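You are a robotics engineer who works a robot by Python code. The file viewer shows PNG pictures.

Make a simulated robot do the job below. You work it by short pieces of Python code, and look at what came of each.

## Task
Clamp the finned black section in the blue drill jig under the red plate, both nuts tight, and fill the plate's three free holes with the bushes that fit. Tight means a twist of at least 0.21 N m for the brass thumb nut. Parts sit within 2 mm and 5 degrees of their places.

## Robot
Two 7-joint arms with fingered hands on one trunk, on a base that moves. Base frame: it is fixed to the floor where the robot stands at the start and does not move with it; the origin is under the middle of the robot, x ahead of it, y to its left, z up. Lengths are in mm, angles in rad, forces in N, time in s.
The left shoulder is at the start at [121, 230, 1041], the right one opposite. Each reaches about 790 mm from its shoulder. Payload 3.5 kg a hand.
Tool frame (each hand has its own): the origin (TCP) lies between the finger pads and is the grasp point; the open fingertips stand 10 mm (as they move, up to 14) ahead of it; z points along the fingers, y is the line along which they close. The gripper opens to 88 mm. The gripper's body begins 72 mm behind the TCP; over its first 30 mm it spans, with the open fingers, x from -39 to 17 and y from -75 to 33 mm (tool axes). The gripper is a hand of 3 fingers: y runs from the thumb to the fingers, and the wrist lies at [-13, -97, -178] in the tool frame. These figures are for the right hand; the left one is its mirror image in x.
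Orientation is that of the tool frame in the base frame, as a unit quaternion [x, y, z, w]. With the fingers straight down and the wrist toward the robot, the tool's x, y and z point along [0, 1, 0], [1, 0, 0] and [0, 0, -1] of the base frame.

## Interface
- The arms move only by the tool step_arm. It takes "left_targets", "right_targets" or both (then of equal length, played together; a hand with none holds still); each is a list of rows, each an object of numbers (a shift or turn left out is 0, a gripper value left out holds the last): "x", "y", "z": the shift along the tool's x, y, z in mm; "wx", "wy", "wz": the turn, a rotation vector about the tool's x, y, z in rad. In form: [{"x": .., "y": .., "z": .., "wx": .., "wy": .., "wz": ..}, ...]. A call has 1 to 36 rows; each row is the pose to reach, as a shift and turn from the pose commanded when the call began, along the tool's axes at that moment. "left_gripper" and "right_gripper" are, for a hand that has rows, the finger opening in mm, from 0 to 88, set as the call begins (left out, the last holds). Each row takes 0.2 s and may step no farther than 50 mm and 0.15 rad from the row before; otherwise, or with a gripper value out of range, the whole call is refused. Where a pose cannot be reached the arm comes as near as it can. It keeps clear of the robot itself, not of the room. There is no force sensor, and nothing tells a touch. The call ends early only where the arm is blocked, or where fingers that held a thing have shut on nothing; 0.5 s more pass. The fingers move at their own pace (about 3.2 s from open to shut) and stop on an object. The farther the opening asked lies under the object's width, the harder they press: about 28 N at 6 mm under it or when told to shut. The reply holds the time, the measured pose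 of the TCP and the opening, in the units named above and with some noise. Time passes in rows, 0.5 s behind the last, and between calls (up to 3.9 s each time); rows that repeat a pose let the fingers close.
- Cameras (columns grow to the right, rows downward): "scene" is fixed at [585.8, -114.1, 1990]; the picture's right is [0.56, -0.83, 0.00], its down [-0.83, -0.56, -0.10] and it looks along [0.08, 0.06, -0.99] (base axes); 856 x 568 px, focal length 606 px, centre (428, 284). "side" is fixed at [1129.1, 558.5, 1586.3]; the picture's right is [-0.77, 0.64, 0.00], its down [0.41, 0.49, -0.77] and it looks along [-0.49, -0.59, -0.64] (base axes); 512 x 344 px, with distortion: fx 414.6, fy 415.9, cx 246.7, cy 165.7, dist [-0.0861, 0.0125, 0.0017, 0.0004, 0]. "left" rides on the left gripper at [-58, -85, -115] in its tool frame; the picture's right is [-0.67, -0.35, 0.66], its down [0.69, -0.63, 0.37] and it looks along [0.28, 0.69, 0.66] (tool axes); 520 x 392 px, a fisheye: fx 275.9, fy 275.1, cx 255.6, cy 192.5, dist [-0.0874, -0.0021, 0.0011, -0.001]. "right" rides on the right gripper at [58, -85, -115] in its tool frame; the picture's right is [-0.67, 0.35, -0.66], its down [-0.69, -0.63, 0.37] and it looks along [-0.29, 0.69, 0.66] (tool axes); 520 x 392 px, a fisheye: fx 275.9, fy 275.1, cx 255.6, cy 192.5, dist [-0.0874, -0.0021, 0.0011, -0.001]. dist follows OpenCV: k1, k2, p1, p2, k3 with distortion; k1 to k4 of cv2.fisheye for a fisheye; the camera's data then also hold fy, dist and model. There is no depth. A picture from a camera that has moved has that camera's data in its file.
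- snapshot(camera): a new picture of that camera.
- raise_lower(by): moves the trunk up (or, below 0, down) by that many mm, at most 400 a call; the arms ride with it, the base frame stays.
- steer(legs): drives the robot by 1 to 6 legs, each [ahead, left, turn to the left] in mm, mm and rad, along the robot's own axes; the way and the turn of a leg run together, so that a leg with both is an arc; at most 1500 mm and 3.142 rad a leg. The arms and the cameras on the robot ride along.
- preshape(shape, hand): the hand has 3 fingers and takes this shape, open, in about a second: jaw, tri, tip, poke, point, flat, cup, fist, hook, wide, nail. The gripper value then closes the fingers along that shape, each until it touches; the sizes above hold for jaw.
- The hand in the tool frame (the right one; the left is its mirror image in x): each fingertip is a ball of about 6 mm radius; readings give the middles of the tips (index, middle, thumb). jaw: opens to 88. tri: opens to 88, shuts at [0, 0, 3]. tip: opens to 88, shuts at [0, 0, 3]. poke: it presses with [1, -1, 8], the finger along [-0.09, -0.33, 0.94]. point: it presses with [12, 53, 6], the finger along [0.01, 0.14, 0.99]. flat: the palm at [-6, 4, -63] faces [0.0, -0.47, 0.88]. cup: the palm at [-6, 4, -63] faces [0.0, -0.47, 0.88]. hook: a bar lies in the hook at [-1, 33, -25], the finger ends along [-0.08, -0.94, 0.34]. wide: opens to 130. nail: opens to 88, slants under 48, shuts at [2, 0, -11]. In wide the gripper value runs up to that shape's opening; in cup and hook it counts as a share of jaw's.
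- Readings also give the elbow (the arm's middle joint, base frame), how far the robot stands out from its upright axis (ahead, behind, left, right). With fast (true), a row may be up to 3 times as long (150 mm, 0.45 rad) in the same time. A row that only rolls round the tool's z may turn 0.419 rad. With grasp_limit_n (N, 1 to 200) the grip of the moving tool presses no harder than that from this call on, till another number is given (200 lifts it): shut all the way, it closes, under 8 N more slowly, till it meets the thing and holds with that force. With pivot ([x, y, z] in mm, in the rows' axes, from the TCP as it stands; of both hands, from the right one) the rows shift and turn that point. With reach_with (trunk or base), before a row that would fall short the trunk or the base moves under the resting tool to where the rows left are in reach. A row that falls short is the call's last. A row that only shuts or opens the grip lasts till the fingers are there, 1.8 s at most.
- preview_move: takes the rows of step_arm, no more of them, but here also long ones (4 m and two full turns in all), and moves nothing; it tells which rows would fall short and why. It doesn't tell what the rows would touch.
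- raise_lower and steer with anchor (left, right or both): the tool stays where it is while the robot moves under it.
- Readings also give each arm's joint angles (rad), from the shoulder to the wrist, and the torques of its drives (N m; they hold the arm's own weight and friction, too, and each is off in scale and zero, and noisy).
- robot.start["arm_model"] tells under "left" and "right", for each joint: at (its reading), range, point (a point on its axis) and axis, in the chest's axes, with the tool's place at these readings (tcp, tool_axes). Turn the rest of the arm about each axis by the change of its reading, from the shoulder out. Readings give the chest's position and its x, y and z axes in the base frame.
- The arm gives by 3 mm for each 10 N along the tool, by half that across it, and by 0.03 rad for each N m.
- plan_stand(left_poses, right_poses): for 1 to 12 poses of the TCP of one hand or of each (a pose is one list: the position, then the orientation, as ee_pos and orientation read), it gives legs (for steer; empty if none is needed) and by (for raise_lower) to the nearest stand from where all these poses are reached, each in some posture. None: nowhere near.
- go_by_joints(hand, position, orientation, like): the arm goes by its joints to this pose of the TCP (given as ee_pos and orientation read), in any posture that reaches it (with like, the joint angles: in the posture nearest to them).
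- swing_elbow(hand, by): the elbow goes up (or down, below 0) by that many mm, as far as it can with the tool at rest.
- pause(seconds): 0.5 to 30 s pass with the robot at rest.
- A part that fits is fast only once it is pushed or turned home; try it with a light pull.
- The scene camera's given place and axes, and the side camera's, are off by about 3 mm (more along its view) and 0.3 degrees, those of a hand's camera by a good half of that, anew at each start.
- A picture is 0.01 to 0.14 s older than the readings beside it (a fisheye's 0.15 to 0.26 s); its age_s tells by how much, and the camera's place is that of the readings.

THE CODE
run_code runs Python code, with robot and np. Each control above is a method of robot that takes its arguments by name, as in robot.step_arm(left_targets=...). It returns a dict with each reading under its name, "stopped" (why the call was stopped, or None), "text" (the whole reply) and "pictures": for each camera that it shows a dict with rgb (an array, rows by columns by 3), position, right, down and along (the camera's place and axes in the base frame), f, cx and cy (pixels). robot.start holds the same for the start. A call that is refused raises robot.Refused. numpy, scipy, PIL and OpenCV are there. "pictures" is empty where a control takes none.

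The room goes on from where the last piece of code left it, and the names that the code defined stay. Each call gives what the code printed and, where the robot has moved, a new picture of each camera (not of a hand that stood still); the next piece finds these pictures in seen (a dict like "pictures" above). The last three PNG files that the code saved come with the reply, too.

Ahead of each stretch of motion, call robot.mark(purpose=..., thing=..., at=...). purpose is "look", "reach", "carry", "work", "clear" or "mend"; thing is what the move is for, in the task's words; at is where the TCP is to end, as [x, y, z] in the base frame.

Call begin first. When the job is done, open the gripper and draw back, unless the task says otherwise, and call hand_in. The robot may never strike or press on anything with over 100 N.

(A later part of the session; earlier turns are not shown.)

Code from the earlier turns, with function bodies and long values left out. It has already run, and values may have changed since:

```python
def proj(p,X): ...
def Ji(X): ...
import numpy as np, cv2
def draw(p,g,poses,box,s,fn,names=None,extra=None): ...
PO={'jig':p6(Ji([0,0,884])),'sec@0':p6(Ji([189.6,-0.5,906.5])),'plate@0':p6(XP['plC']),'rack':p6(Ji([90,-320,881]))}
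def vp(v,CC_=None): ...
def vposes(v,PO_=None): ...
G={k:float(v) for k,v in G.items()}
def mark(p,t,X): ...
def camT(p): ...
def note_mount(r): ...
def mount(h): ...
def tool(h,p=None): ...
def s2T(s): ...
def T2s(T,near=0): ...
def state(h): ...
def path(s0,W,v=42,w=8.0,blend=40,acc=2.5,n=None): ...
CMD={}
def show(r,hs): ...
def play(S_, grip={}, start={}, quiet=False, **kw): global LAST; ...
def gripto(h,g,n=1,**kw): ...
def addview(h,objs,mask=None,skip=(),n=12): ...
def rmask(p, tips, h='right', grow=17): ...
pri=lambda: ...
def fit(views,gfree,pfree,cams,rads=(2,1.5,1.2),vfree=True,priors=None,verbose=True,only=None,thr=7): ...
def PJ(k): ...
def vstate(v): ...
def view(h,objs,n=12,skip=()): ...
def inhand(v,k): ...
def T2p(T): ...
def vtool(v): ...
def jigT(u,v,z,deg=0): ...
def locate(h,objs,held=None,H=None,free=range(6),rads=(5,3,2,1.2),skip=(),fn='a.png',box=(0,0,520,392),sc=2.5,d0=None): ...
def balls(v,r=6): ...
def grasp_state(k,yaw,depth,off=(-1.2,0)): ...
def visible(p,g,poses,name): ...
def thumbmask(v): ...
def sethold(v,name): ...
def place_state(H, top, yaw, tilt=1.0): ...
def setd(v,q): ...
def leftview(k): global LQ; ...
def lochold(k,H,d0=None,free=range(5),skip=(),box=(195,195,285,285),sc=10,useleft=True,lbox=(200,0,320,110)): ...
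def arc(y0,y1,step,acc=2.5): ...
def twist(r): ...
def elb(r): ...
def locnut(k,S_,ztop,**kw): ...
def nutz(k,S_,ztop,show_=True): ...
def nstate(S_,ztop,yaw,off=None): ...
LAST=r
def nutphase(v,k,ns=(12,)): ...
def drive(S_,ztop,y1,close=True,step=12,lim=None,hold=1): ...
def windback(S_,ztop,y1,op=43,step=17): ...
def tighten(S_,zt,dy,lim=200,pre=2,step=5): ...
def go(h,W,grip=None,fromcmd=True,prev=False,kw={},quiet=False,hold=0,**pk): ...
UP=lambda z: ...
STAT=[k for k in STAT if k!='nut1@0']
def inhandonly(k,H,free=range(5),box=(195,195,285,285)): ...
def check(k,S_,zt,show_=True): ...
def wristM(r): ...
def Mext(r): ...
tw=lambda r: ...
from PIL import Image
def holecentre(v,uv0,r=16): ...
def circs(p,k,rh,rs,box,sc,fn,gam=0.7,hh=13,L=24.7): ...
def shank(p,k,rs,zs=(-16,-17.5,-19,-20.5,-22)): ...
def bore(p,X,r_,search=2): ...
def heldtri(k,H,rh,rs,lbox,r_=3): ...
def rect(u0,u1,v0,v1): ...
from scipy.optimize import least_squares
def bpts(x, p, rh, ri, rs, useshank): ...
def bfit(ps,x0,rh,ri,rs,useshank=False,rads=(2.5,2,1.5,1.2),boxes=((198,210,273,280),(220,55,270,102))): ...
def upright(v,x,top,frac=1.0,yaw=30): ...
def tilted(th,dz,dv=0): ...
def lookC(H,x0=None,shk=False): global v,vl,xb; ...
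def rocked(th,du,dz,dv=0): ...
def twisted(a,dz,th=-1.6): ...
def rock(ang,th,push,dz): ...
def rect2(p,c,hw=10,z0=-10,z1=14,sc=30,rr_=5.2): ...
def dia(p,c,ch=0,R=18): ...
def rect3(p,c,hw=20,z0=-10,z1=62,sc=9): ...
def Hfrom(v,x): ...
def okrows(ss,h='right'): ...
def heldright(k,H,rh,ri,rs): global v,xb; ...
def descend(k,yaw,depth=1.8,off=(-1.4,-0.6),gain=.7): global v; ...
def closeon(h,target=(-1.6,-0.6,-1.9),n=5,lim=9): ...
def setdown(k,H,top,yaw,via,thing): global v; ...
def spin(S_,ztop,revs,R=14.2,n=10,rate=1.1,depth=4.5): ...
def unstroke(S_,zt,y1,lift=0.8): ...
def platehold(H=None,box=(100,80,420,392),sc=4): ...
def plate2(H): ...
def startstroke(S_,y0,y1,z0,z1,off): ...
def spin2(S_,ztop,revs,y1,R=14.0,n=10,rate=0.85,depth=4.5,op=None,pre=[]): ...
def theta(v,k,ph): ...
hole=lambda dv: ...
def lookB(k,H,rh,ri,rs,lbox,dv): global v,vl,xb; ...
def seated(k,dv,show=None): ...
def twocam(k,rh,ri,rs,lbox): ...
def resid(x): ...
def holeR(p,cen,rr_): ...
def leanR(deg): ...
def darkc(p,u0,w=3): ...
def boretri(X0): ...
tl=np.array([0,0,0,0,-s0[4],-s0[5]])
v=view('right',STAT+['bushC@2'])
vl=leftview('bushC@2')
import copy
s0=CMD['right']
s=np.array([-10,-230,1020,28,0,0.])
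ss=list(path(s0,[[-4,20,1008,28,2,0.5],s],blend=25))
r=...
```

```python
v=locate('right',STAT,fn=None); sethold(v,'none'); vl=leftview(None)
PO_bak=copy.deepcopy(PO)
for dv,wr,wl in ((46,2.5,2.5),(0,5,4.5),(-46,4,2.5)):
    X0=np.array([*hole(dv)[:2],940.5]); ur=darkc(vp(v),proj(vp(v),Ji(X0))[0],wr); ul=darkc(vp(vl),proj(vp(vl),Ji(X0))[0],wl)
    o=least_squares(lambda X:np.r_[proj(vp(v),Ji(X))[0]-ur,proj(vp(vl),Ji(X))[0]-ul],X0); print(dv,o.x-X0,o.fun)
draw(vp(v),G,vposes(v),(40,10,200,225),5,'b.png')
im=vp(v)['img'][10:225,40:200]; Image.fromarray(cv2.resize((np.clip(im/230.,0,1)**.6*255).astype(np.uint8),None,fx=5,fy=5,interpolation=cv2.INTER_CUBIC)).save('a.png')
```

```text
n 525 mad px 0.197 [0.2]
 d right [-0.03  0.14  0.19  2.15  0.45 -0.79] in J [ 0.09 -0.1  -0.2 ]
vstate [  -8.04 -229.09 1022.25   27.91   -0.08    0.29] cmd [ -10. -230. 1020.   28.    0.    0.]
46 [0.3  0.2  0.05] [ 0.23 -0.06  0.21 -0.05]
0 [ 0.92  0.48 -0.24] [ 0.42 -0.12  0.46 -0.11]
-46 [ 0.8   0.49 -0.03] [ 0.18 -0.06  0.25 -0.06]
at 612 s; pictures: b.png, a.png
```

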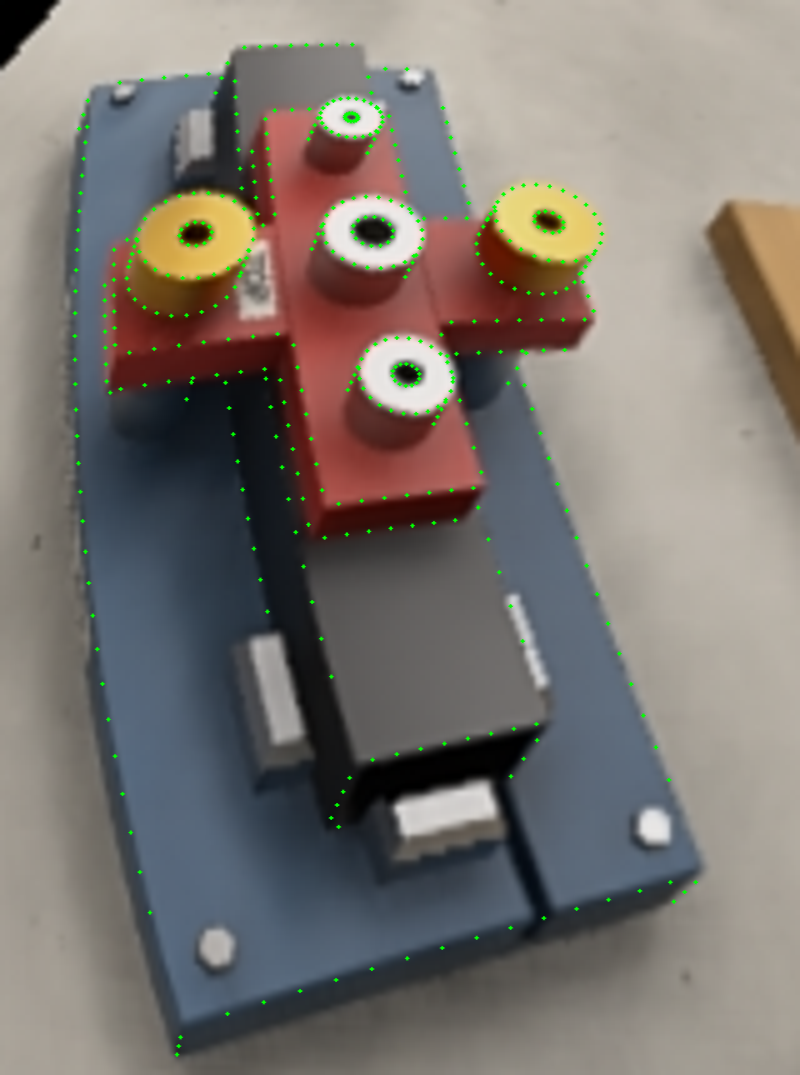

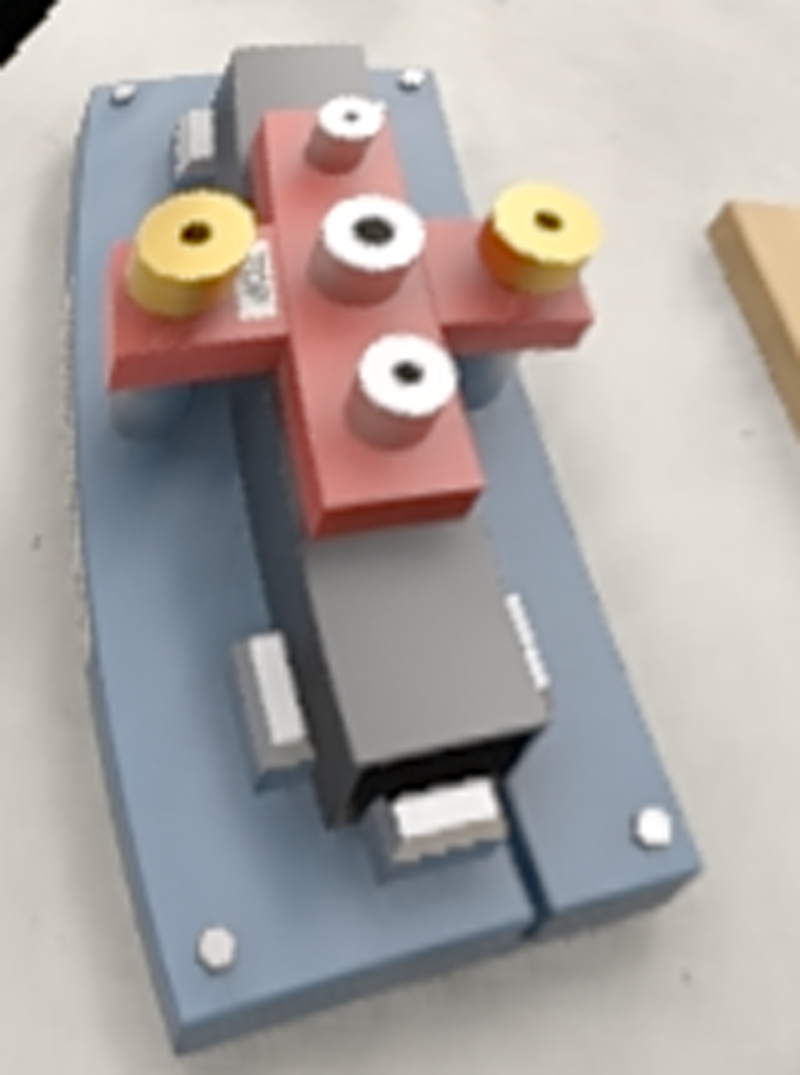

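Request:
hand_in()

```text
Handed in.
```

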